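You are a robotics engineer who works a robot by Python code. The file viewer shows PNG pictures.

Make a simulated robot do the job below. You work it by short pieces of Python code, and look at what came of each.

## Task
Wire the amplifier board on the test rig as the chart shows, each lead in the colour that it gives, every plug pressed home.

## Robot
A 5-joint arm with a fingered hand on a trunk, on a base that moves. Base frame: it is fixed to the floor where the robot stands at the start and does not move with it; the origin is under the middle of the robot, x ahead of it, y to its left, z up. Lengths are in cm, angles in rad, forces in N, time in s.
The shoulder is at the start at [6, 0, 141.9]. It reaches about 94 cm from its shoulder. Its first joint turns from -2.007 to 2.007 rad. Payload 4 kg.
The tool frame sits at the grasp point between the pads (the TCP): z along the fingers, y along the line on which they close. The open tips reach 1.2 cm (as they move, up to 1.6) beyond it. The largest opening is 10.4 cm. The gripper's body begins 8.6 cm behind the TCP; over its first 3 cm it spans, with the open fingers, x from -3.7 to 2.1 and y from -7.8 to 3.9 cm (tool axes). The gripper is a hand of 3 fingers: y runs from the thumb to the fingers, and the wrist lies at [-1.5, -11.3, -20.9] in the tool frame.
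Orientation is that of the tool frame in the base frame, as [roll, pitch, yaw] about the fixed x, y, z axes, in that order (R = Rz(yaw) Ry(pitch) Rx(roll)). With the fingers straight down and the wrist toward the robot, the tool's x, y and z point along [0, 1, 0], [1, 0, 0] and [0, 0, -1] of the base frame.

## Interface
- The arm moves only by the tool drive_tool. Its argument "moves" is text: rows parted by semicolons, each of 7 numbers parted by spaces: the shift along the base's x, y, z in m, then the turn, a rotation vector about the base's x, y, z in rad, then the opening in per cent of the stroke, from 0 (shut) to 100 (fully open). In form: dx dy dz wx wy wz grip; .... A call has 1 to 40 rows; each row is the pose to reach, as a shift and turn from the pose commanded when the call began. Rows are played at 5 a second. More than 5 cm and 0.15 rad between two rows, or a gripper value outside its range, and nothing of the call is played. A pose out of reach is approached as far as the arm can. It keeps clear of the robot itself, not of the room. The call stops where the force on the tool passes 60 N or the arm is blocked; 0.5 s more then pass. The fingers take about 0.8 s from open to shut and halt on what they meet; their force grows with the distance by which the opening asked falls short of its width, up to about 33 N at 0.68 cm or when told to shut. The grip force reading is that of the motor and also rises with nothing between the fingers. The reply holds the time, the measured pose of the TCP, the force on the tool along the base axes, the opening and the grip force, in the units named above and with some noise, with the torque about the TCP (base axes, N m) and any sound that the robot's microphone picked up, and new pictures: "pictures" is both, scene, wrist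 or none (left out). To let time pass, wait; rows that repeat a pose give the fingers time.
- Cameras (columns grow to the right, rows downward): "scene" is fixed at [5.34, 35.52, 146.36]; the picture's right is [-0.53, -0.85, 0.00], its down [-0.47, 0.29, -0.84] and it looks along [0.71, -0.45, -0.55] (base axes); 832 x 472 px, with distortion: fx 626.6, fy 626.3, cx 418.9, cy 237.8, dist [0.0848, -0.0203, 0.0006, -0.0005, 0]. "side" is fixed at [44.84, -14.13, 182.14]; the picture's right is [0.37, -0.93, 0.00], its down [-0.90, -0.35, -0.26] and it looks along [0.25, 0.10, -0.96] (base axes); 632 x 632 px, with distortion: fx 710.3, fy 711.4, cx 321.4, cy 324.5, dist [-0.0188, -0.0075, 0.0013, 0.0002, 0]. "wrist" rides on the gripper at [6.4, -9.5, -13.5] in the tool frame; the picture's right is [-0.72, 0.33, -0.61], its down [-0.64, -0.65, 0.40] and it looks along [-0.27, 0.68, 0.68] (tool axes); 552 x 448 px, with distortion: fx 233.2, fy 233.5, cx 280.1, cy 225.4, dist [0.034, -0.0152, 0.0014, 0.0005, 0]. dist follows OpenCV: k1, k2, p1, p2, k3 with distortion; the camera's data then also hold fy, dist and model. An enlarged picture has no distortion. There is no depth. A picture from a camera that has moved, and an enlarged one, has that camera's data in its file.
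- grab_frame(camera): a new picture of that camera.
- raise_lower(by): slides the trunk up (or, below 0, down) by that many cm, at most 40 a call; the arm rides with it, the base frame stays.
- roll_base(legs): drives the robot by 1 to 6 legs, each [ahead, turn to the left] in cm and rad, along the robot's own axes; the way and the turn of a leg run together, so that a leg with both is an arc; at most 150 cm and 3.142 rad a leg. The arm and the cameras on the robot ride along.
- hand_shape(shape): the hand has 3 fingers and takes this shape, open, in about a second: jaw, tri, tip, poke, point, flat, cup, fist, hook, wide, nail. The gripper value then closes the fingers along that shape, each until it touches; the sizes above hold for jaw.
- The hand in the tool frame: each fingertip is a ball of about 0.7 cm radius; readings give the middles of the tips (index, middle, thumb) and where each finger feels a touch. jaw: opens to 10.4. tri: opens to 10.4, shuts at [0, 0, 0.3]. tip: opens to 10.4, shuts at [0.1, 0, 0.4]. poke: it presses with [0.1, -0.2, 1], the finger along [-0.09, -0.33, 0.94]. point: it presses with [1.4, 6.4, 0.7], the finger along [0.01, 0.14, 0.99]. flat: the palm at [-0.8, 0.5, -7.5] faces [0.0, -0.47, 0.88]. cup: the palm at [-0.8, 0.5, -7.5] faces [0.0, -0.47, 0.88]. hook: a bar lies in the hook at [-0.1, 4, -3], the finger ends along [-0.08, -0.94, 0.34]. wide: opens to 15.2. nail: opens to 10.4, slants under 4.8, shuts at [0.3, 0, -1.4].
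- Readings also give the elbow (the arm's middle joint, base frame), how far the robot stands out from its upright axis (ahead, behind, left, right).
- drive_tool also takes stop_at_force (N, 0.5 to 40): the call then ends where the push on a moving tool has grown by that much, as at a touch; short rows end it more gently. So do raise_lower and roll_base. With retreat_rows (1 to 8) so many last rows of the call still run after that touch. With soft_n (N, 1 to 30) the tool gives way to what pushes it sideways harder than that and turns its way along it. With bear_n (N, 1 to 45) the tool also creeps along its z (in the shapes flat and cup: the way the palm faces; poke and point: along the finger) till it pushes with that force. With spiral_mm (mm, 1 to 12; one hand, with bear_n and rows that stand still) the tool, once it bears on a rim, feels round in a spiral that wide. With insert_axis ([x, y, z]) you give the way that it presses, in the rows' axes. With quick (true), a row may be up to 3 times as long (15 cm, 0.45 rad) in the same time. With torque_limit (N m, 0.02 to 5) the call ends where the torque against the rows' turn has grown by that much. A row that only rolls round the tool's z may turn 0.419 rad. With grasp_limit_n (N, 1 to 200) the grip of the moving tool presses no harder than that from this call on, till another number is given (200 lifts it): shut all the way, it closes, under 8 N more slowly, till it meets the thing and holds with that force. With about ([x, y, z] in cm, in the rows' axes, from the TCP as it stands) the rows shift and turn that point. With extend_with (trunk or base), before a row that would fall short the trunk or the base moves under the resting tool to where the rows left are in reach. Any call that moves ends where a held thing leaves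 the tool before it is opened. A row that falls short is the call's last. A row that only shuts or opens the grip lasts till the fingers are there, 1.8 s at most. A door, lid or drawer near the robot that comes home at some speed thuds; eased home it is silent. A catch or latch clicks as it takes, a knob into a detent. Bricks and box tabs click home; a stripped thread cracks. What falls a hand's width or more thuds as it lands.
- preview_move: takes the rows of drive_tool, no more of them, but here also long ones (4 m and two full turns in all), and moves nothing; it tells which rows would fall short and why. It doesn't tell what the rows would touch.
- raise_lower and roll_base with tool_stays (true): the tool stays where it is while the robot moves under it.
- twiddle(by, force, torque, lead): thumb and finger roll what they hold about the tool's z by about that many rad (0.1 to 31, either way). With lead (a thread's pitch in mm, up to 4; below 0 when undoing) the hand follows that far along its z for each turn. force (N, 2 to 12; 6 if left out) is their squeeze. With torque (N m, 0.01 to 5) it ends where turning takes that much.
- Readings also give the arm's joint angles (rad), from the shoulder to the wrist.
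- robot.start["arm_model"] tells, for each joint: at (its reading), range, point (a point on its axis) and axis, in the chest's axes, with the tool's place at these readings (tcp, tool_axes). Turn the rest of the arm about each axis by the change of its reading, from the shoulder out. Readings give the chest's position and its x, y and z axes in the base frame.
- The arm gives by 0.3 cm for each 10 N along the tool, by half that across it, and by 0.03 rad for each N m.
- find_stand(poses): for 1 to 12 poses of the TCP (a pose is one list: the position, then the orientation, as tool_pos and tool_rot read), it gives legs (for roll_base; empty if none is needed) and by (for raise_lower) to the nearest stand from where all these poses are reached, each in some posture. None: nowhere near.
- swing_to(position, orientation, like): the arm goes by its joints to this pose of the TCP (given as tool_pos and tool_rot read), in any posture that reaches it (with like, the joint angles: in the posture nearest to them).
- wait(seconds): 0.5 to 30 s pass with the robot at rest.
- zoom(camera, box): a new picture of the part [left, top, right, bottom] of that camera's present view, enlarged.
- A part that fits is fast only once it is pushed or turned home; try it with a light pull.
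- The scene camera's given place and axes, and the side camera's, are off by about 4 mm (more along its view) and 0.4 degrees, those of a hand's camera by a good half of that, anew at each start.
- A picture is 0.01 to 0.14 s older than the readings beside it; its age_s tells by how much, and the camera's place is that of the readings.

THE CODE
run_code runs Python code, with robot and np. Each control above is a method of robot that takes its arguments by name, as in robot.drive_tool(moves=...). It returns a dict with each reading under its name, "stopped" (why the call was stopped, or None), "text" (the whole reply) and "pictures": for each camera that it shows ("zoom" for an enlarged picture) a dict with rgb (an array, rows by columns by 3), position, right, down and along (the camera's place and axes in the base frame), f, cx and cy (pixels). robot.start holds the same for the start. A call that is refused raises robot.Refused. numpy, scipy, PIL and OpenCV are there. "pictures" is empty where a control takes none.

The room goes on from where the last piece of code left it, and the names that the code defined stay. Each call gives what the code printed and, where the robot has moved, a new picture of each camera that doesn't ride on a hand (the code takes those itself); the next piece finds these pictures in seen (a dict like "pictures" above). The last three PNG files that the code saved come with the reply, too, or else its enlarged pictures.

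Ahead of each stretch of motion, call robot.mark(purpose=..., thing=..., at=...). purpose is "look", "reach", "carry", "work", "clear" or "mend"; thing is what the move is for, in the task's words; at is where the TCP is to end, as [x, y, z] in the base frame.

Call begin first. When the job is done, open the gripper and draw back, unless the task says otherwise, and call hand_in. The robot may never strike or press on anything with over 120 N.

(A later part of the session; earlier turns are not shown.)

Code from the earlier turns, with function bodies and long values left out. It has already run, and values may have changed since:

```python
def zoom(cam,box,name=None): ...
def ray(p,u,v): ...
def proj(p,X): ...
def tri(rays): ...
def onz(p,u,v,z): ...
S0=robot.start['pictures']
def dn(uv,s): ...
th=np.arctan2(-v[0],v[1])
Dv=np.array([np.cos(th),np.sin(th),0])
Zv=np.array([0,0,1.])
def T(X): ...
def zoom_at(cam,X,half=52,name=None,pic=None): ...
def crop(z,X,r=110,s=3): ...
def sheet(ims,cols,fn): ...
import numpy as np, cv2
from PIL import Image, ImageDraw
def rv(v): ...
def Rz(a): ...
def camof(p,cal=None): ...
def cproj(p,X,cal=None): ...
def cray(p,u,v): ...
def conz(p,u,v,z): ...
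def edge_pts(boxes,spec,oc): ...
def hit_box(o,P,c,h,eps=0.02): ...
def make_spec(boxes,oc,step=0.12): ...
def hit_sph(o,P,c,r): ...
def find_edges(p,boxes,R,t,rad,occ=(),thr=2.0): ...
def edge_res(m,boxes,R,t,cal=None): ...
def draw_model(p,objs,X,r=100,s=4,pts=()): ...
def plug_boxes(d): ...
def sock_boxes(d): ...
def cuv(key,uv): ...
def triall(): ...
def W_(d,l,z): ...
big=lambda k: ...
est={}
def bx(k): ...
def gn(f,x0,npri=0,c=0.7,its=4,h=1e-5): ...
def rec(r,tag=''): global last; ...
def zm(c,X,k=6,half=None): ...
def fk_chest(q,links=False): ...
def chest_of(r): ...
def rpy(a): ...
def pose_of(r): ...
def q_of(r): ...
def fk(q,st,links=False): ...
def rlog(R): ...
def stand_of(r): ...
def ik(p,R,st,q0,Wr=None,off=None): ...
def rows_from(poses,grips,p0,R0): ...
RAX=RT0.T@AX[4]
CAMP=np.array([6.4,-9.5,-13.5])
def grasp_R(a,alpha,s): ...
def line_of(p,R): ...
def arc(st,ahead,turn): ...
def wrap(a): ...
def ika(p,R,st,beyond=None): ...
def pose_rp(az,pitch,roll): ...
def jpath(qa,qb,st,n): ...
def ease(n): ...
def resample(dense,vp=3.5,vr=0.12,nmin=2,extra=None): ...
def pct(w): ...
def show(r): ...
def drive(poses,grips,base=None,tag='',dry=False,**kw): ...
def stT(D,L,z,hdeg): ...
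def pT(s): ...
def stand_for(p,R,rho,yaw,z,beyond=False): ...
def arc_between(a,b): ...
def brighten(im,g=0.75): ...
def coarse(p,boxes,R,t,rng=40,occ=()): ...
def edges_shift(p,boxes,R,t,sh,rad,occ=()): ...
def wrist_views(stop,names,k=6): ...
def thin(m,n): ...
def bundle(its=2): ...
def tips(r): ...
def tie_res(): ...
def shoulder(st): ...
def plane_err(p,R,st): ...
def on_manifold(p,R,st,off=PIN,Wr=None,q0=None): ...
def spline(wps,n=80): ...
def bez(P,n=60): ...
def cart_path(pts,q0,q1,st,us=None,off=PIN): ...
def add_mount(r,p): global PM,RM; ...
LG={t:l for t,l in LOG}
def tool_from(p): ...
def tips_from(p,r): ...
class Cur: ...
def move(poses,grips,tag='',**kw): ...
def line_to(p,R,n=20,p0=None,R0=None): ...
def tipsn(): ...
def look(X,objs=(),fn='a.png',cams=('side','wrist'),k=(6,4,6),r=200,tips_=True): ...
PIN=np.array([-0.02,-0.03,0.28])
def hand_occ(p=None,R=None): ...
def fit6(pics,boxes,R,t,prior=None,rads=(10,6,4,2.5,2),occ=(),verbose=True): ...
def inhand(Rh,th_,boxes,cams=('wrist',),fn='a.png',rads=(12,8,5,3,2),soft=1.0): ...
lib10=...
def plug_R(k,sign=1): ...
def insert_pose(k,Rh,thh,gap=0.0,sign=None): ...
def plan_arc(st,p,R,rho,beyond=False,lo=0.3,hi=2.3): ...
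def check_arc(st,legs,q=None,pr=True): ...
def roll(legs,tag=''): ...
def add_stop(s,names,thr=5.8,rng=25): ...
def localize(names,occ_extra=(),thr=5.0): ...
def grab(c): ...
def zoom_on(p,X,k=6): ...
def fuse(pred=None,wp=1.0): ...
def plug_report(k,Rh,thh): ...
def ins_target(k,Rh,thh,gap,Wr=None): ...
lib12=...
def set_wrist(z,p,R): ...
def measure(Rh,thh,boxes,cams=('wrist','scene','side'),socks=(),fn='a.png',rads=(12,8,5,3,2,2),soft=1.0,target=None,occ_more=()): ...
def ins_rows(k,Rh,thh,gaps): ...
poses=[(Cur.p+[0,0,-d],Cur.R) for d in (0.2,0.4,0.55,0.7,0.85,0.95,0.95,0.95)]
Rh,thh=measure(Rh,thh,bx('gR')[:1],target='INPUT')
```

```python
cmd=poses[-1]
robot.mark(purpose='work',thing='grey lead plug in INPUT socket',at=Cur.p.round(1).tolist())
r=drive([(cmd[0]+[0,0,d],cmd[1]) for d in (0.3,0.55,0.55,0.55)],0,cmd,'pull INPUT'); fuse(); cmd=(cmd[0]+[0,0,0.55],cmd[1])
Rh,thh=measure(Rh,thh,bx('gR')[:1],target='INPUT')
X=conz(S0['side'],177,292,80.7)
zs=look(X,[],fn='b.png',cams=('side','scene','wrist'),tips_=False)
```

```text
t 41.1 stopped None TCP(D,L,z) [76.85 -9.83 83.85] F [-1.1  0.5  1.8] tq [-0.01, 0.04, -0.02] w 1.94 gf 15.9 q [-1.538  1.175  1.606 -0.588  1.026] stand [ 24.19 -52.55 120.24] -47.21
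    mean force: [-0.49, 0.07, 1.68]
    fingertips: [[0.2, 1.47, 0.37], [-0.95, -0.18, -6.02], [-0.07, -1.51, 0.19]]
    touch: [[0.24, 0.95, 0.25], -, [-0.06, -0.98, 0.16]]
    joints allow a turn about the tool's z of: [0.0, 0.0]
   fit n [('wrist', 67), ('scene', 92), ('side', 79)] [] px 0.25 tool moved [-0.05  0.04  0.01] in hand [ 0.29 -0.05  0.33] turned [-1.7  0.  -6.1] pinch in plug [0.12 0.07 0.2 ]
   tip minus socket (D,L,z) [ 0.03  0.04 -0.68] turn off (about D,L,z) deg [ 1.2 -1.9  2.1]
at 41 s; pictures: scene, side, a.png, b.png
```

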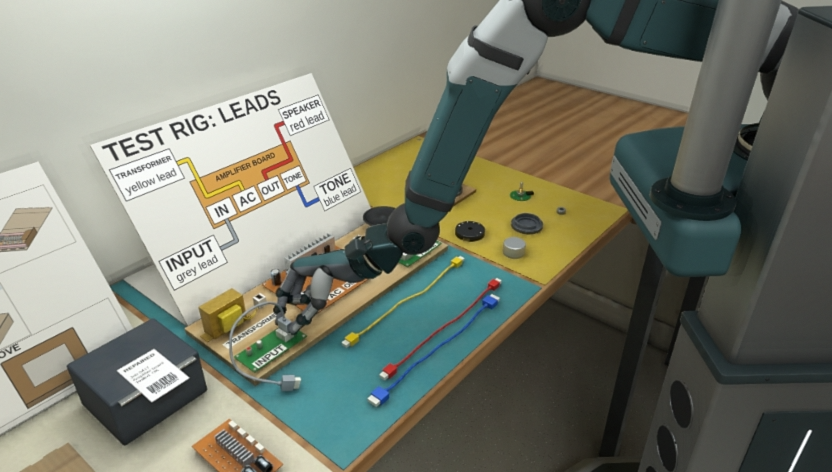

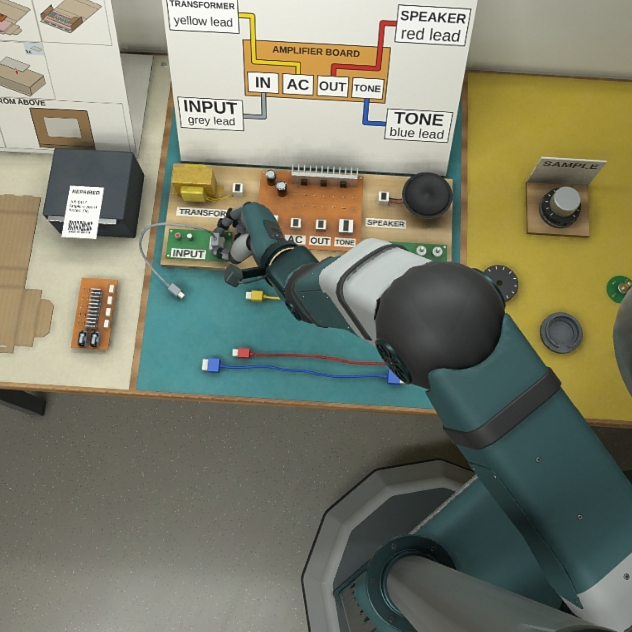

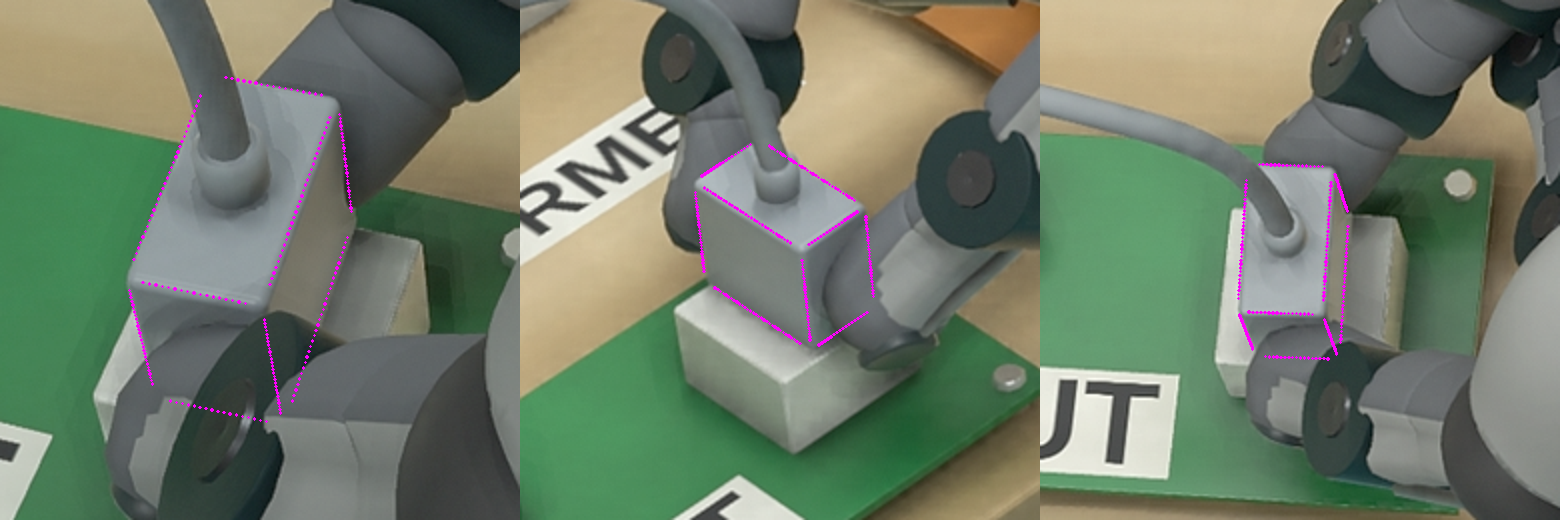

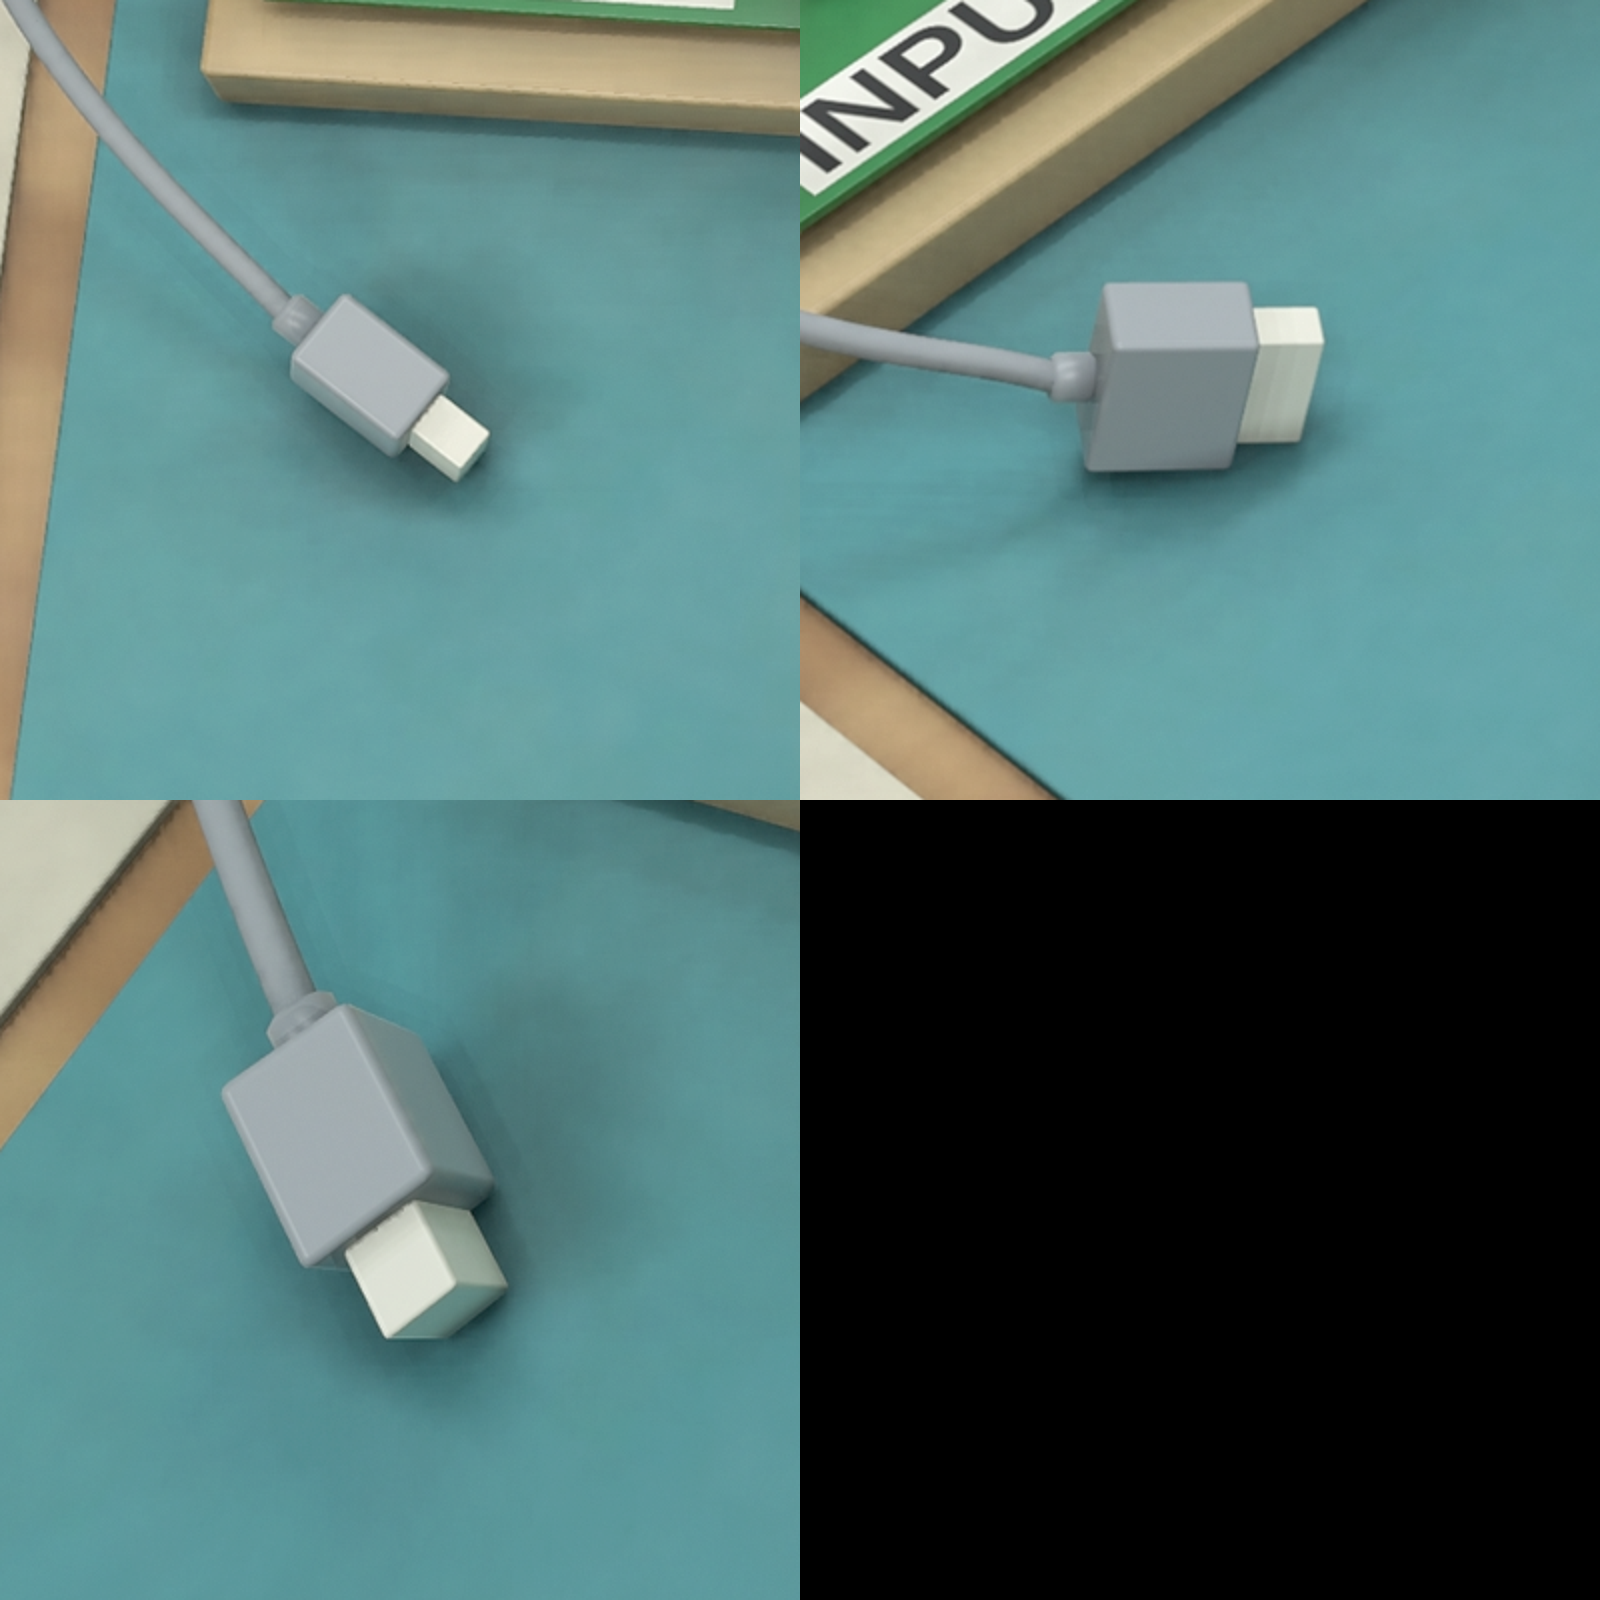

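```python
r=drive([(cmd[0]+[0,0,d],cmd[1]) for d in (0.3,0.3,0.3)],0,cmd,'pull INPUT'); fuse(); cmd=(cmd[0]+[0,0,0.3],cmd[1])
Rh,thh=measure(Rh,thh,bx('gR')[:1],target='INPUT',fn=None)
def fit_free(k,R,t,cams=('side','scene','wrist'),rads=(14,10,6,4,2.5,2),fn='a.png',occ=(),fine=True):
    pics=[z for z in (zoom_on(grab(c),t,6 if c!='wrist' else 5) for c in cams) if z is not None]
    for z in pics:
        if z['cam']=='wrist': set_wrist(z,Cur.p,Cur.R)
    fx=[z for z in pics if z['cam']!='wrist']; occ=list(occ)+hand_occ()
    R,t=fit6(fx if len(fx)>1 else pics,bx(k),R,t,None,rads,occ)
    if fine and len(fx)>1 and len(pics)>len(fx): R,t=fit6(pics,bx(k),R,t,None,(5,3,2),occ)
    ims=[]
    for z in pics:
        z2=dict(z); z2['rgb']=brighten(z['rgb']); ims.append(draw_model(z2,[(bx(k),R,t)],t,130,2))
    if fn: sheet(ims,len(ims),fn)
    a=T(R[:,0]); print('  ',k,T(t).round(2),'nose bearing %.1f, dip %.1f'%(np.degrees(np.arctan2(a[1],a[0])),-np.degrees(np.arcsin(a[2]))),'width axis',T(R[:,1]).round(2),'thickness axis',T(R[:,2]).round(2))
    return R,t
def guess(gam,roll=0,dip=0): return Rz(th+np.radians(gam))@rv([0,np.radians(dip),0])@rv([np.radians(roll),0,0])
t0=conz(S0['side'],176,290,81.6); t0[2]=81.05
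zz=zs['side']; u,v=np.round(cproj(zz,X)[0]); t0=conz(zz,u-200+372/2,v-200+363/2,82.04); t0[2]=81.05
Rp2,tp2=fit_free('gL',guess(-127,90),t0)
```

```text
t 42.3 stopped None TCP(D,L,z) [76.83 -9.77 84.05] F [-0.8  2.8 -3.3] tq [0.01, 0.0, -0.03] w 1.68 gf 33.3 q [-1.538  1.169  1.611 -0.586  1.028] stand [ 24.33 -52.63 120.24] -47.03
    mean force: [-0.6, 1.7, -2.84]
    fingertips: [[0.17, 1.27, 0.34], [-0.91, -0.18, -5.87], [-0.11, -1.46, 0.2]]
    touch: [[0.12, 1.02, 0.26], -, [-0.05, -1.01, 0.22]]
    joints allow a turn about the tool's z of: [0.0, 0.0]
   fit n [('wrist', 57), ('scene', 87), ('side', 71)] [] px 0.29 tool moved [ 0.02 -0.01 -0.01] in hand [ 0.2  -0.06  0.32] turned [0.6 0.4 0.2] pinch in plug [0.08 0.   0.15]
   tip minus socket (D,L,z) [ 0.02  0.02 -0.67] turn off (about D,L,z) deg [ 1.5 -1.4  2.5]
   fit: n [158, 144] median px 0.22 sd [0.   0.   0.01] [0.2 0.2 0.2]
   fit: n [159, 144, 153] median px 0.39 sd [0. 0. 0.] [0.2 0.1 0.1]
   gL [69.63 -3.52 81.27] nose bearing -121.5, dip 18.0 width axis [-0.21 -0.23  0.95] thickness axis [-0.84  0.54 -0.06]
at 42 s; pictures: scene, side, a.png
```

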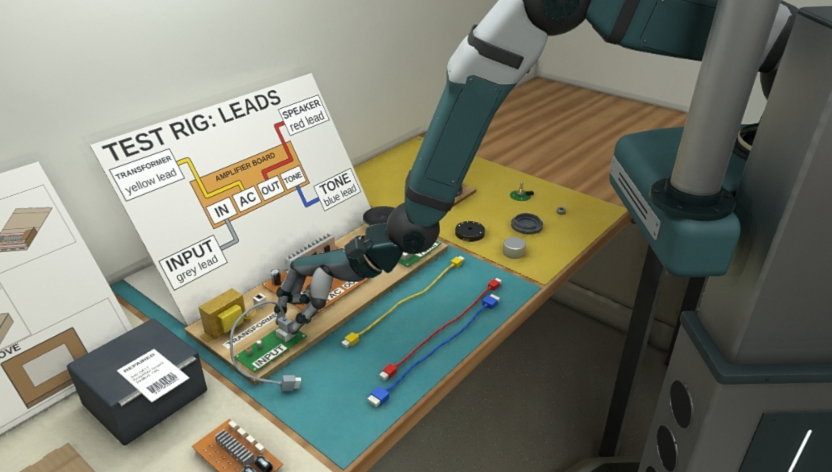

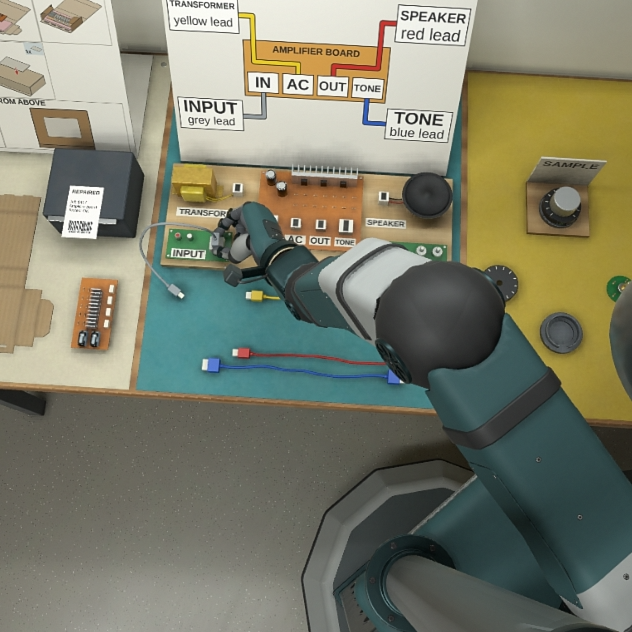

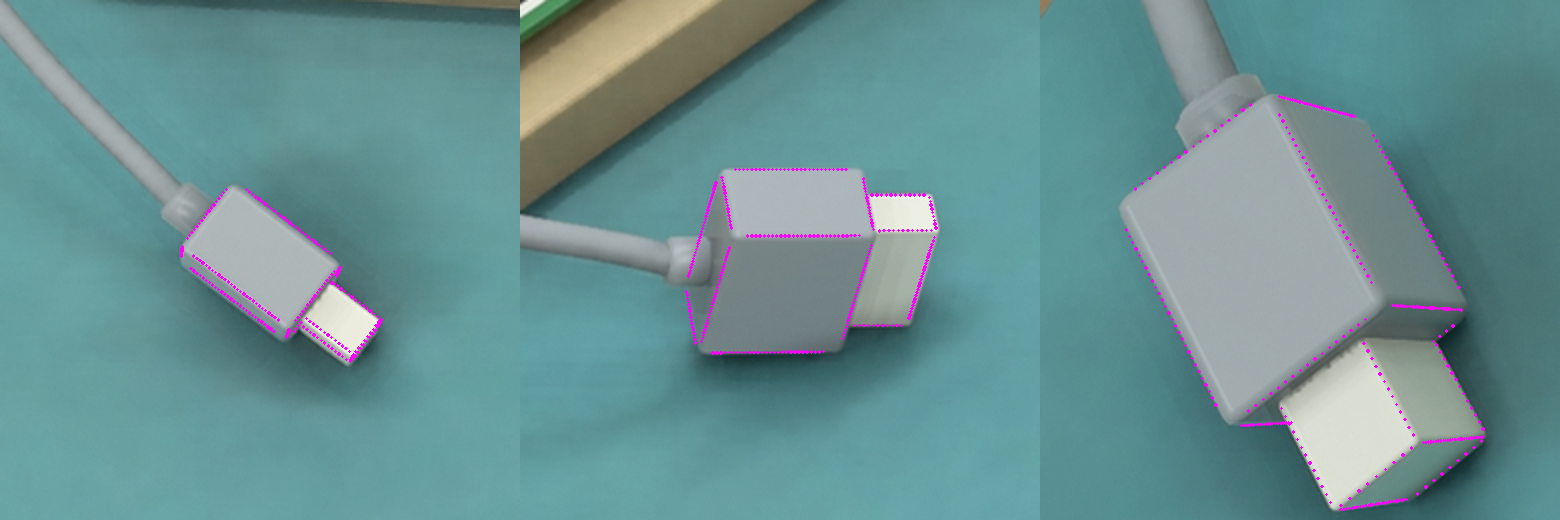

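```python
Rp2,tp2=fit_free('gL',Rp2@rv([-0.08,0,0]),tp2,rads=(6,4,3,2.5,2,2),fine=False)
lib13=r'''
def grasp_in_plug(axis,alpha,s,side):
    """tool axes in the plug's frame. axis: 1 pinch across the width, 2 across the thickness; side: which way is up"""
    a=np.array([1.,0,0]); up=np.eye(3)[3-axis]*side
    z=np.sin(alpha)*a-np.cos(alpha)*up; x=s*(np.cos(alpha)*a+np.sin(alpha)*up)
    return np.stack([x,np.cross(z,x),z],1)
def lineT(p,R,Ds=(20,25,30,35,40)):
    w,az=line_of(p,R); wt=T(w); az=wrap(az-th); bey=abs(az)>np.pi/2; a2=wrap(az+np.pi) if bey else az
    return 'az %6.1f%s wrist %s cam %s | '%(np.degrees(a2),'B' if bey else ' ',wt.round(0),T(p+R@CAMP).round(0))+' '.join('(%d,%.0f;%.0f)'%(d,wt[1]-(wt[0]-d)*np.tan(a2),(wt[0]-d)/np.cos(a2)) for d in Ds)
def options(Rp,tp,axis,socks,alphas=(35,40,45,50,55),ss=(1,-1)):
    side=1 if Rp[2,3-axis]>0 else -1
    for s in ss:
        for al in alphas:
            G=grasp_in_plug(axis,np.radians(al),s,side); R=Rp@G; p=tp-R@PIN
            print('s',s,'al',al,'tilt %.0f'%np.degrees(np.arccos(-R[2,2])),'pick',lineT(p,R))
            for k in socks:
                for sign in (1,-1):
                    pi_,Ri=insert_pose(k,G.T,PIN,-0.7,sign)
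                    if (Ri@RAX)@Dv>0: print('          ',k,sign,lineT(pi_,Ri))
'''
open('lib13.py','w').write(lib13); exec(lib13)
options(Rp2,tp2,2,['IN'],alphas=(35,40,45,50))
for al in (40,45,50):
    R=grasp_R(Rz(est['yL'][3])[:,0],np.radians(al),1); print('yL',al,lineT(est['yL'][:3]-R@PIN,R))
z1=zm('side',W_(76,-3,85),5); z2=zm('scene',W_(76,-3,85),4)
a=Image.fromarray(z1['rgb']); b=Image.fromarray(z2['rgb']); S=Image.new('RGB',(632+832,632)); S.paste(a,(0,0)); S.paste(b,(632,0)); S.save('b.png')
```

```text
fit: n [158, 145] median px 0.2 sd [0.   0.   0.01] [0.2 0.2 0.2]
   gL [69.58 -3.51 81.31] nose bearing -121.4, dip 18.0 width axis [-0.21 -0.23  0.95] thickness axis [-0.84  0.54 -0.06]
s 1 al 35 tilt 17 pick az   -9.7B wrist [ 82.  -3. 102.] cam [ 76. -10.  97.] | (20,8;63) (25,7;58) (30,6;53) (35,6;48) (40,5;43)
           IN -1 az   42.5  wrist [ 64. -28.  97.] cam [ 66. -27.  87.] | (20,-69;60) (25,-64;53) (30,-60;46) (35,-55;40) (40,-51;33)
s 1 al 40 tilt 22 pick az   -4.3B wrist [ 83.  -1. 101.] cam [76. -9. 97.] | (20,4;63) (25,3;58) (30,3;53) (35,2;48) (40,2;43)
           IN -1 az   44.4  wrist [ 65. -28.  99.] cam [ 66. -27.  88.] | (20,-73;64) (25,-68;57) (30,-63;50) (35,-58;43) (40,-53;36)
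s 1 al 45 tilt 27 pick az    0.4B wrist [ 84.   0. 100.] cam [77. -8. 97.] | (20,-0;64) (25,-0;59) (30,-0;54) (35,-0;49) (40,-0;44)
           IN -1 az   46.7  wrist [ 67. -28. 100.] cam [ 66. -27.  89.] | (20,-78;68) (25,-73;61) (30,-67;54) (35,-62;46) (40,-57;39)
s 1 al 50 tilt 32 pick az    4.5B wrist [85.  1. 99.] cam [78. -7. 97.] | (20,-4;65) (25,-3;60) (30,-3;55) (35,-2;50) (40,-2;45)
           IN -1 az   49.4  wrist [ 68. -28. 101.] cam [ 67. -27.  90.] | (20,-85;74) (25,-79;66) (30,-73;59) (35,-67;51) (40,-61;43)
s -1 al 35 tilt 17 pick az  -52.4  wrist [ 62.   7. 101.] cam [67. 10. 92.] | (20,61;68) (25,55;60) (30,48;52) (35,42;44) (40,35;35)
           IN -1 az  -42.8  wrist [63. -6. 95.] cam [73. -8. 97.] | (20,34;58) (25,29;51) (30,24;44) (35,20;38) (40,15;31)
s -1 al 40 tilt 22 pick az  -57.4  wrist [ 63.   9. 101.] cam [67. 11. 91.] | (20,75;79) (25,68;70) (30,60;61) (35,52;51) (40,44;42)
           IN -1 az  -44.7  wrist [64. -6. 96.] cam [74. -8. 98.] | (20,37;61) (25,32;54) (30,27;47) (35,23;40) (40,18;33)
s -1 al 45 tilt 27 pick az  -62.0  wrist [ 64.  10. 100.] cam [68. 12. 90.] | (20,92;93) (25,83;82) (30,73;71) (35,64;61) (40,54;50)
           IN -1 az  -47.0  wrist [65. -6. 98.] cam [76. -8. 98.] | (20,42;66) (25,37;58) (30,31;51) (35,26;44) (40,21;36)
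s -1 al 50 tilt 32 pick az  -66.0  wrist [65. 12. 99.] cam [68. 13. 89.] | (20,111;109) (25,100;97) (30,89;85) (35,78;73) (40,67;60)
           IN -1 az  -49.7  wrist [66. -6. 99.] cam [77. -8. 99.] | (20,48;71) (25,43;63) (30,37;56) (35,31;48) (40,25;40)
yL 40 az   40.2  wrist [ 58. -31.  96.] cam [ 60. -20.  95.] | (20,-63;50) (25,-59;44) (30,-54;37) (35,-50;30) (40,-46;24)
yL 45 az   42.9  wrist [ 58. -32.  95.] cam [ 60. -21.  95.] | (20,-67;52) (25,-63;45) (30,-58;39) (35,-53;32) (40,-49;25)
yL 50 az   45.2  wrist [ 58. -33.  93.] cam [ 60. -22.  94.] | (20,-72;54) (25,-66;47) (30,-61;40) (35,-56;33) (40,-51;26)
at 42 s; pictures: a.png, b.png
```

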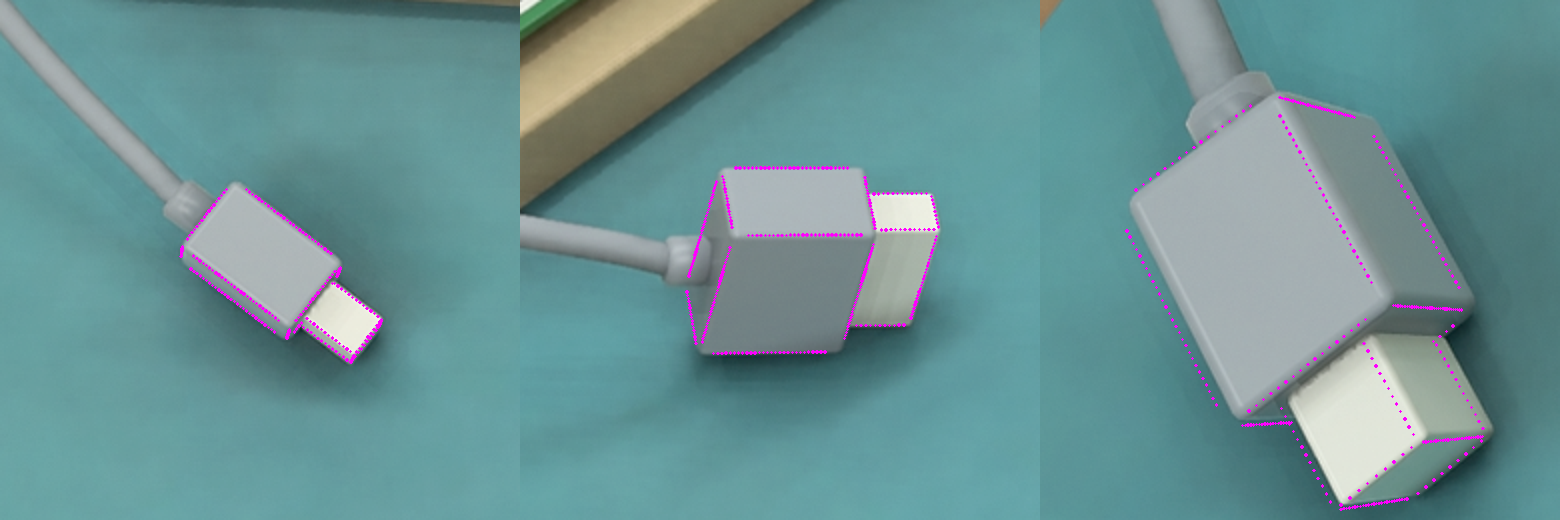

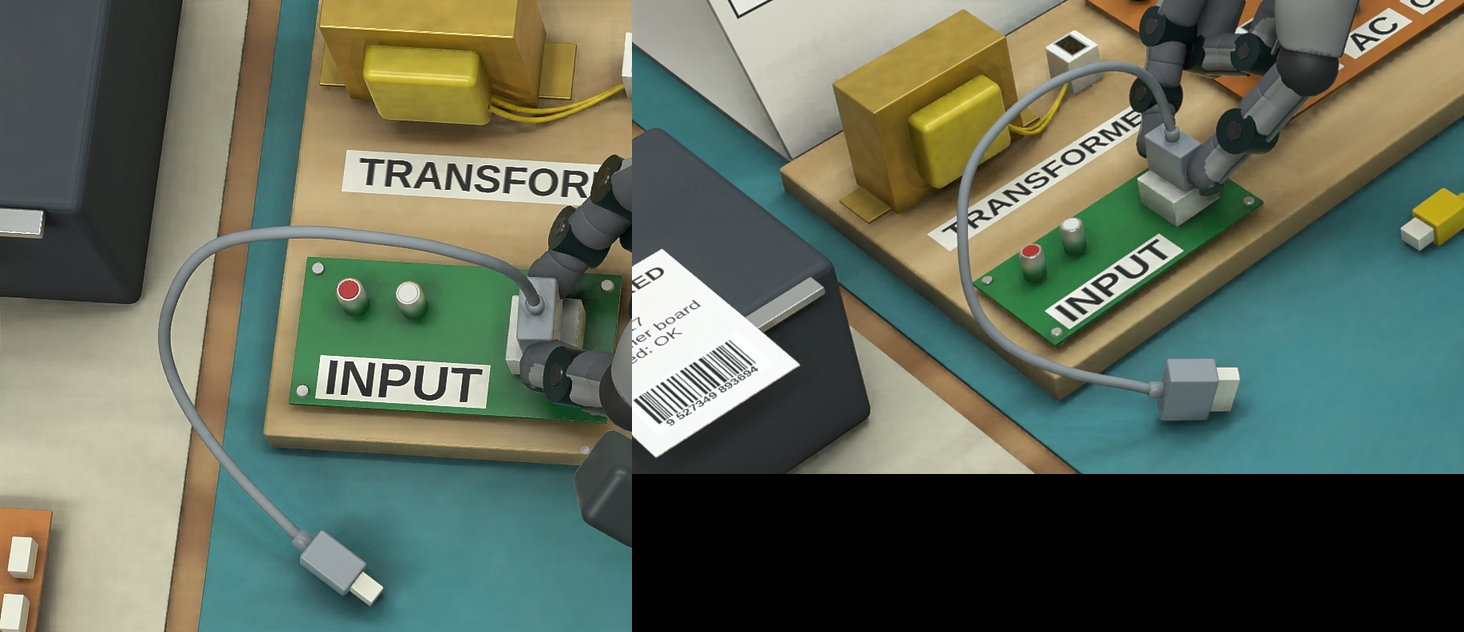

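```python
lib14=r'''
from scipy.optimize import minimize
def two_arcs(a,b,q=None,wturn=30,wtcp=0.7):
    """two arcs from stand a to stand b; the shortest for wheels and hand"""
    best=None; tot=wrap(b[3]-a[3])
    for t1 in np.radians(np.arange(-130,131,3.)):
        t2=tot-t1
        d1=arc(np.r_[0,0,0,a[3]],1,t1)[:2]; d2=arc(np.r_[0,0,0,a[3]+t1],1,t2)[:2]; M=np.stack([d1,d2],1)
        if abs(np.linalg.det(M))<0.02: continue
        l=np.linalg.solve(M,b[:2]-a[:2]); legs=[(l[0],t1),(l[1],t2)]
        if abs(l).max()>150 or abs(t2)>3: continue
        c=abs(l).sum()+wturn*(abs(t1)+abs(t2))
        if q is not None:
            pc=fk_chest(q)[0]; s=a; P=[s[:3]+Rz(s[3])@pc]
            for L_,t in legs:
                P+=[(lambda z:z[:3]+Rz(z[3])@pc)(arc(s,L_*u,t*u)) for u in np.linspace(0,1,7)[1:]]; s=arc(s,L_,t)
            c+=wtcp*np.linalg.norm(np.diff(P,axis=0),axis=1).sum()
        if best is None or c<best[0]:
            w=check_arc(a,legs,None,False)[1]
            if w[0]>2.5 and min(w[1:])>4: best=(c,legs)
    return best
'''
open('lib14.py','w').write(lib14); exec(lib14)
G=grasp_in_plug(2,np.radians(37),1,1 if Rp2[2,1]>0 else -1); Rg=Rp2@G; pc=tp2+Rp2@np.array([-0.15,0,0]); pg=pc-Rg@PIN
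pi_,Ri=insert_pose('IN',G.T,PIN+G.T@np.array([0.15,0,0]),0,-1); print(lineT(pi_,Ri))
for rho in (52,56):
  for yaw in (95,102,107):
    Sc=stand_for(pg,Rg,rho,np.radians(yaw),Cur.st[2],True); qc=ika(pg+[0,0,10],Rg,Sc)
    c,legs=two_arcs(Cur.st,Sc,qc); print(rho,yaw,pT(Sc),'q',qc.round(2),'cost',round(c),np.round(legs,2).tolist())
    for rho2 in (43,):
        s2,y,leg=plan_arc(Sc,pi_,Ri,rho2,hi=2.6); print('      then',round(np.degrees(y)),pT(s2),np.round(leg,2),check_arc(Sc,[leg],None,False)[1][0].round(1))
```

```text
az   43.2  wrist [ 65. -28.  99.] cam [ 66. -27.  88.] | (20,-70;61) (25,-66;54) (30,-61;48) (35,-56;41) (40,-52;34)
52 95 [  32.45   10.78  120.17 -102.48] q [-1.66  0.89  1.64  1.27 -2.59] cost 150 [[-12.37, -0.96], [-53.08, -0.01]]
      then 121 [ 32.14 -51.97 120.17 -78.08] [63.23  0.43] 4.0
52 102 [  33.15   10.58  120.17 -109.48] q [-1.78  0.89  1.64  1.27 -2.59] cost 141 [[-24.23, -1.06], [-42.86, -0.02]]
      then 116 [ 31.65 -52.1  120.17 -73.26] [63.75  0.63] 4.1
Traceback (most recent call last):
  File "code40", line 30, in <module>
    c,legs=two_arcs(Cur.st,Sc,qc); print(rho,yaw,pT(Sc),'q',qc.round(2),'cost',round(c),np.round(legs,2).tolist())
    ^^^^^^
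TypeError: cannot unpack non-iterable NoneType object
at 42 s; pictures: none, as the robot has not moved
```

```python
sL=stand_of(LG['trunk'])
def inrob(X,s): return (Rz(-s[3])@(X-[s[0],s[1],0])).round(1)
for z in (22,28,34): print(z,[inrob(conz(S0['side'],u,v,z),sL) for u,v in((5,582),(115,495))])
p=grab('scene')
for z in (70,74,78,82,86): print(z,[inrob(conz(p,u,v,z),Cur.st) for u,v in((680,317),(716,383),(830,366))])
z=robot.zoom(camera='scene',box=[560,100,832,472])
```

```text
22 [array([ -4.4, -15.5,  22. ]), array([-4.7, 13.3, 22. ])]
28 [array([ -3.3, -13.2,  28. ]), array([-3.5, 14.5, 28. ])]
34 [array([ -2.1, -10.9,  34. ]), array([-2.4, 15.7, 34. ])]
70 [array([18.8, -0.6, 70. ]), array([ 2.8,  0.2, 70. ]), array([  6. , -19.8,  70. ])]
74 [array([14.3,  2.1, 74. ]), array([-0.9,  2.9, 74. ]), array([  2.1, -16.1,  74. ])]
78 [array([ 9.8,  4.9, 78. ]), array([-4.6,  5.6, 78. ]), array([ -1.7, -12.3,  78. ])]
82 [array([ 5.2,  7.6, 82. ]), array([-8.3,  8.3, 82. ]), array([-5.6, -8.6, 82. ])]
86 [array([ 0.7, 10.4, 86. ]), array([-12.,  11.,  86.]), array([-9.5, -4.8, 86. ])]
at 42 s; pictures: 267_zoom.png
```

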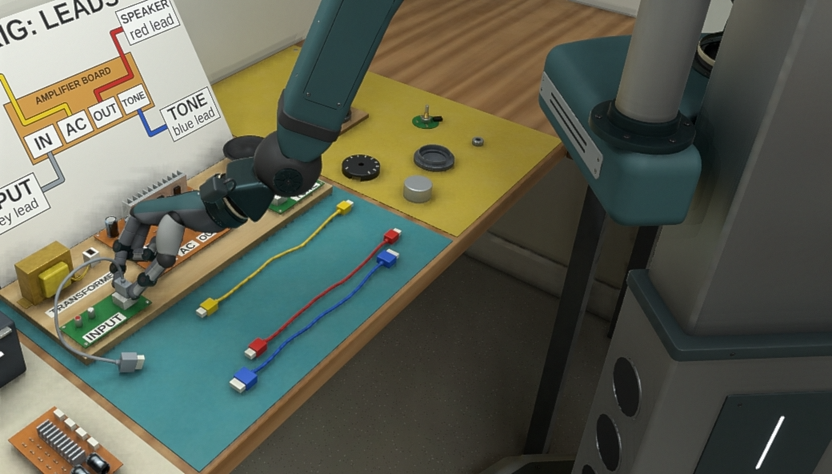

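```python
lib10=lib10.replace("((-4,9),(-4,-9),(-23,9),(-23,-9))","((-3,14.7),(-3,-14.7),(-16,14.7),(-16,-14.7),(-19,11),(-19,-11))"); exec(lib10)
for rho in (55,57,59):
  for yaw in (102,107):
    Sc=stand_for(pg,Rg,rho,np.radians(yaw),Cur.st[2],True); qc=ika(pg+[0,0,10],Rg,Sc)
    b=two_arcs(Cur.st,Sc,qc)
    if b is None: print(rho,yaw,'none'); continue
    c,legs=b; print(rho,yaw,pT(Sc),'q',ika(pg,Rg,Sc).round(2),'cost',round(c),np.round(legs,2).tolist(),np.round(check_arc(Cur.st,legs,None,False)[1],1))
    for rho2 in (42,):
        s2,y,leg=plan_arc(Sc,pi_,Ri,rho2,hi=2.6); print('      then',round(np.degrees(y)),pT(s2),np.round(leg,2),np.round(check_arc(Sc,[leg],None,False)[1],1))
```

```text
55 102 [  30.18   10.97  120.17 -109.48] q [-1.78  1.18  1.39  1.23 -2.59] cost 136 [[-30.19, -1.06], [-37.42, -0.02]] [ 8.9  5.1 22.1]
      then 111 [ 31.82 -51.61 120.17 -67.52] [64.03  0.73] [ 4.5  6.5 26.1]
55 107 none
57 102 [  28.2    11.23  120.17 -109.48] q [-1.78  1.23  1.29  1.29 -2.59] cost 132 [[-34.16, -1.06], [-33.79, -0.02]] [ 9.1  7.1 22.2]
      then 108 [ 31.52 -51.74 120.17 -64.47] [64.72  0.79] [ 4.5  8.5 25.2]
57 107 [  28.68   11.04  120.17 -114.48] q [-1.87  1.23  1.29  1.29 -2.59] cost 129 [[-42.34, -1.17], [-26.51, -0.01]] [ 9.5  5.8 22.6]
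      then 104 [ 31.2  -51.91 120.17 -60.94] [65.35  0.93] [ 4.5  7.5 24.2]
59 102 [  26.21   11.49  120.17 -109.48] q [-1.78  1.27  1.18  1.35 -2.59] cost 129 [[-38.13, -1.06], [-30.16, -0.02]] [ 9.3  9.1 22.3]
      then 105 [ 31.24 -51.89 120.17 -61.45] [65.48  0.84] [ 4.5 10.6 24.3]
59 107 [  26.7    11.3   120.17 -114.48] q [-1.87  1.27  1.18  1.35 -2.59] cost 126 [[-46.0, -1.17], [-23.06, -0.01]] [ 9.7  7.8 22.7]
      then 101 [ 30.92 -52.08 120.17 -57.9 ] [66.17  0.99] [ 4.4  9.5 23.3]
at 42 s; pictures: none, as the robot has not moved
```

```python
lib15=r'''
def smooth(x): x=np.clip(x,0,1); return x*x*(3-2*x)
def leave(q1,w_open,w_end,ctrl=None,back=3.0,dirn=None,base=None,tag='',dry=False,start=0.12,vp=3.8,vr=0.14):
    """open, draw back from the plug and flow on into the joint pose q1"""
    st=Cur.st; P_=Cur.p+Cur.R@PIN; p1,R1=fk(q1,st); P1=p1+R1@PIN
    d=(-Cur.R[:,2]+0.6*Zv) if dirn is None else dirn; d=d/np.linalg.norm(d)
    A=P_+d*back; pts=[P_+d*back*t for t in np.linspace(0,1,10)[:-1]]+bez([A,A+d*4+[0,0,1]]+([] if ctrl is None else list(ctrl))+[P1],60)
    us=np.r_[np.zeros(9),smooth((np.linspace(0,1,60)-start*0.3)/(1-start*0.3))]
    dense,qs=cart_path(pts,Cur.q.copy(),q1,st,us)
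    ex=np.r_[np.full(9,2.5),np.linspace(2.5,1,8),np.ones(60)]
    poses,uu=resample(dense,vp,vr,extra=ex)
    grips=pct(w_open)+(pct(w_end)-pct(w_open))*smooth((uu-0.3)/0.6)
    poses=[(Cur.p,Cur.R)]*2+poses; grips=np.r_[pct(w_open),pct(w_open),grips]
    if dry: print(len(poses),np.array([T(p) for p,R in poses])[::4].round(0).tolist()); return poses,grips
    return run_long(poses,grips,tag,base)
def run_long(poses,grips,tag='',base=None):
    base=base or (Cur.p,Cur.R); grips=list(grips) if not np.isscalar(grips) else [grips]*len(poses); r=None
    n=int(np.ceil(len(poses)/40)); k=int(np.ceil(len(poses)/n))
    for i in range(0,len(poses),k):
        r=drive(poses[i:i+k],grips[i:i+k],base,tag)
        if r is None: return None
        base=poses[i:i+k][-1]
        if r['stopped']: break
    fuse(None if r['stopped'] else poses[-1]); print('    off aim',T(Cur.p-poses[-1][0]).round(2),np.degrees(T(rlog(Cur.R@poses[-1][1].T))).round(2)); return r
'''
open('lib15.py','w').write(lib15); exec(lib15)
Sc=stand_for(pg,Rg,57.5,np.radians(106),Cur.st[2],True); qc=ika(pg+[0,0,10],Rg,Sc)
poses,grips=leave(qc,3.2,2.6,dry=True)
print(drive(poses[:40],grips[:40],(Cur.p,Cur.R),dry=True))
```

```text
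38 [[77.0, -10.0, 84.0], [77.0, -11.0, 86.0], [76.0, -12.0, 89.0], [74.0, -13.0, 89.0], [73.0, -14.0, 90.0], [71.0, -14.0, 90.0], [68.0, -15.0, 91.0], [66.0, -16.0, 91.0], [62.0, -18.0, 91.0], [55.0, -20.0, 92.0]]
38 rows; preview: would fall short: row 31, 32, 33, 34, 35, 36, 37, 38 (row 31: the arm can't take that pose from this posture; short by 1.1 cm and 6.144 rad; another posture of the arm reaches the last pose; with extend_with the robot looks for a place from which the rows are in reach)
None
at 42 s; pictures: scene, side
```

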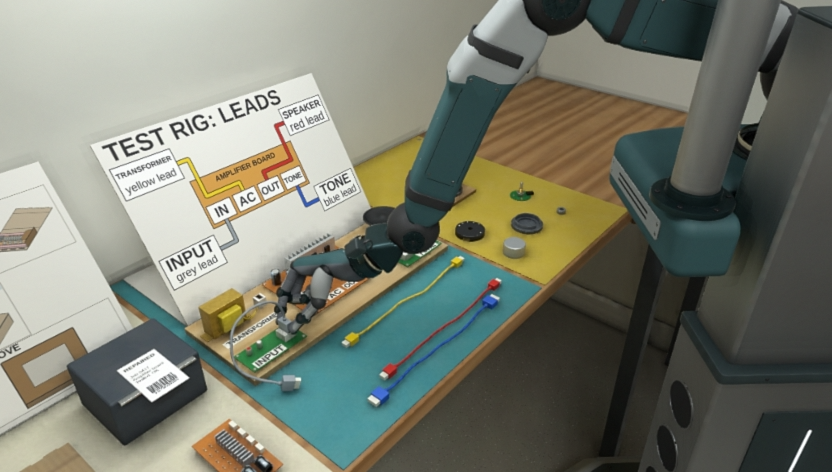

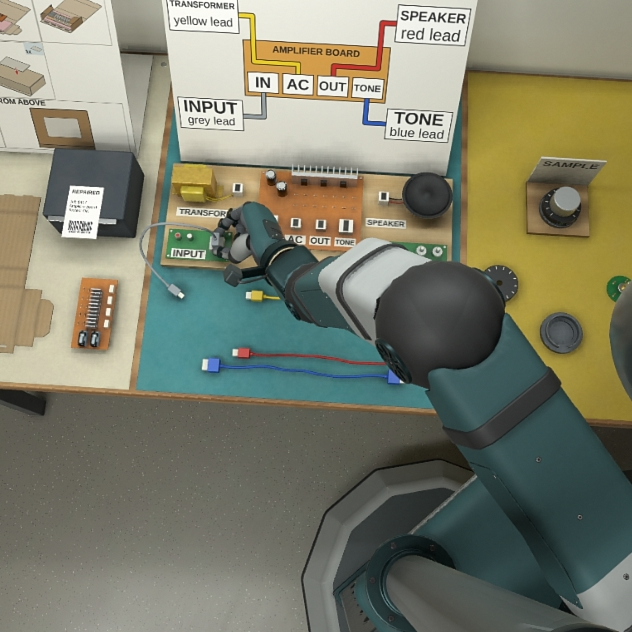

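```python
lib16=r'''
def unwrapped(Rs,R0):
    out=[];prev=np.zeros(3)
    for R in Rs:
        v=rlog(R@R0.T); n=np.linalg.norm(v)
        if n>1e-6:
            alt=v*(1-2*np.pi/n)
            if np.linalg.norm(alt-prev)<np.linalg.norm(v-prev): v=alt
        out.append(v); prev=v
    return np.array(out)
def rows_from(poses,grips,p0,R0):
    V=unwrapped([R for p,R in poses],R0)
    return '; '.join('%.5f %.5f %.5f %.5f %.5f %.5f %.1f'%(*((p-p0)/100),*v,g) for (p,R),v,g in zip(poses,V,grips))
def resample(dense,vp=3.5,vr=0.12,nmin=2,extra=None):
    V=unwrapped([R for p,R in dense],dense[0][1]); c=[0]
    for i in range(len(dense)-1):
        c.append(c[-1]+max(np.linalg.norm(dense[i+1][0]-dense[i][0])/vp,np.linalg.norm(V[i+1]-V[i])/vr,1e-6)*(1 if extra is None else extra[i]))
    c=np.array(c); n=nmin
    while c[-1]*np.diff(np.r_[0,ease(n)]).max()>1: n+=1
    out=[];us=[]
    for s in ease(n)*c[-1]:
        i=min(np.searchsorted(c,s,side='right')-1,len(c)-2); u=(s-c[i])/(c[i+1]-c[i]); (a,A),(b,B)=dense[i],dense[i+1]
        out.append((a+(b-a)*u,rv(u*rlog(B@A.T))@A)); us.append((i+u)/(len(c)-1))
    return out,np.array(us)
def bez(P,n=60):
    P=[np.array(p,float) for p in P]; out=[]
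    for t in np.linspace(0,1,200):
        Q=list(P)
        while len(Q)>1: Q=[a+(b-a)*t for a,b in zip(Q[:-1],Q[1:])]
        out.append(Q[0])
    out=np.array(out); s=np.r_[0,np.cumsum(np.linalg.norm(np.diff(out,axis=0),axis=1)+1e-9)]; u=np.linspace(0,s[-1],n)
    return list(np.stack([np.interp(u,s,out[:,k]) for k in range(3)],1))
'''
open('lib16.py','w').write(lib16); exec(lib16)
poses,grips=leave(qc,3.2,2.6,dry=True,vr=0.145)
robot.mark(purpose='clear',thing='grey lead plug in INPUT socket',at=poses[-1][0].round(1).tolist())
r=run_long(poses,grips,'leave INPUT')
if r is not None:
    Rp2,tp2=fit_free('gL',Rp2,tp2,cams=('side','scene'),fn=None)
```

```text
41 [[77.0, -10.0, 84.0], [77.0, -11.0, 86.0], [73.0, -13.0, 90.0], [71.0, -14.0, 90.0], [68.0, -15.0, 91.0], [66.0, -16.0, 91.0], [64.0, -17.0, 91.0], [62.0, -18.0, 91.0], [60.0, -18.0, 91.0], [57.0, -19.0, 92.0], [54.0, -20.0, 92.0]]
t 47.9 stopped None TCP(D,L,z) [ 66.05 -15.87  91.  ] F [-0.2  0.4  0.2] tq [0.0, -0.01, 0.02] w 3.29 gf 0.0 q [-1.672  0.899  1.496  0.595 -0.75 ] stand [ 24.32 -52.57 120.11] -46.95
    fingertips: [[-0.04, 2.23, 0.31], [-0.86, -0.44, -4.79], [-0.05, -2.19, 0.27]]
    joints allow a turn about the tool's z of: [0.0, 0.0]
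t 52.4 stopped None TCP(D,L,z) [ 54.16 -20.19  91.9 ] F [0.2 0.  0. ] tq [-0.03, 0.0, 0.02] w 2.7 gf 0.0 q [-1.85   1.009  1.382  1.414 -2.58 ] stand [ 24.16 -52.53 120.25] -47.19
    fingertips: [[0.02, 2.1, 0.37], [-0.86, -0.44, -4.79], [0.02, -2.11, 0.3]]
    joints allow a turn about the tool's z of: [0.0, 0.0]
    off aim [-0.02  0.01  0.17] [-0.06 -0.13 -0.19]
   fit: n [0, 145] median px 0.16 sd [0.16 0.05 0.17] [0.4 0.5 0.5]
   gL [69.35 -3.35 81.61] nose bearing -122.1, dip 17.5 width axis [-0.2  -0.23  0.95] thickness axis [-0.84  0.54 -0.05]
at 52 s; pictures: scene, side, 276_zoom.png, 278_zoom.png
```

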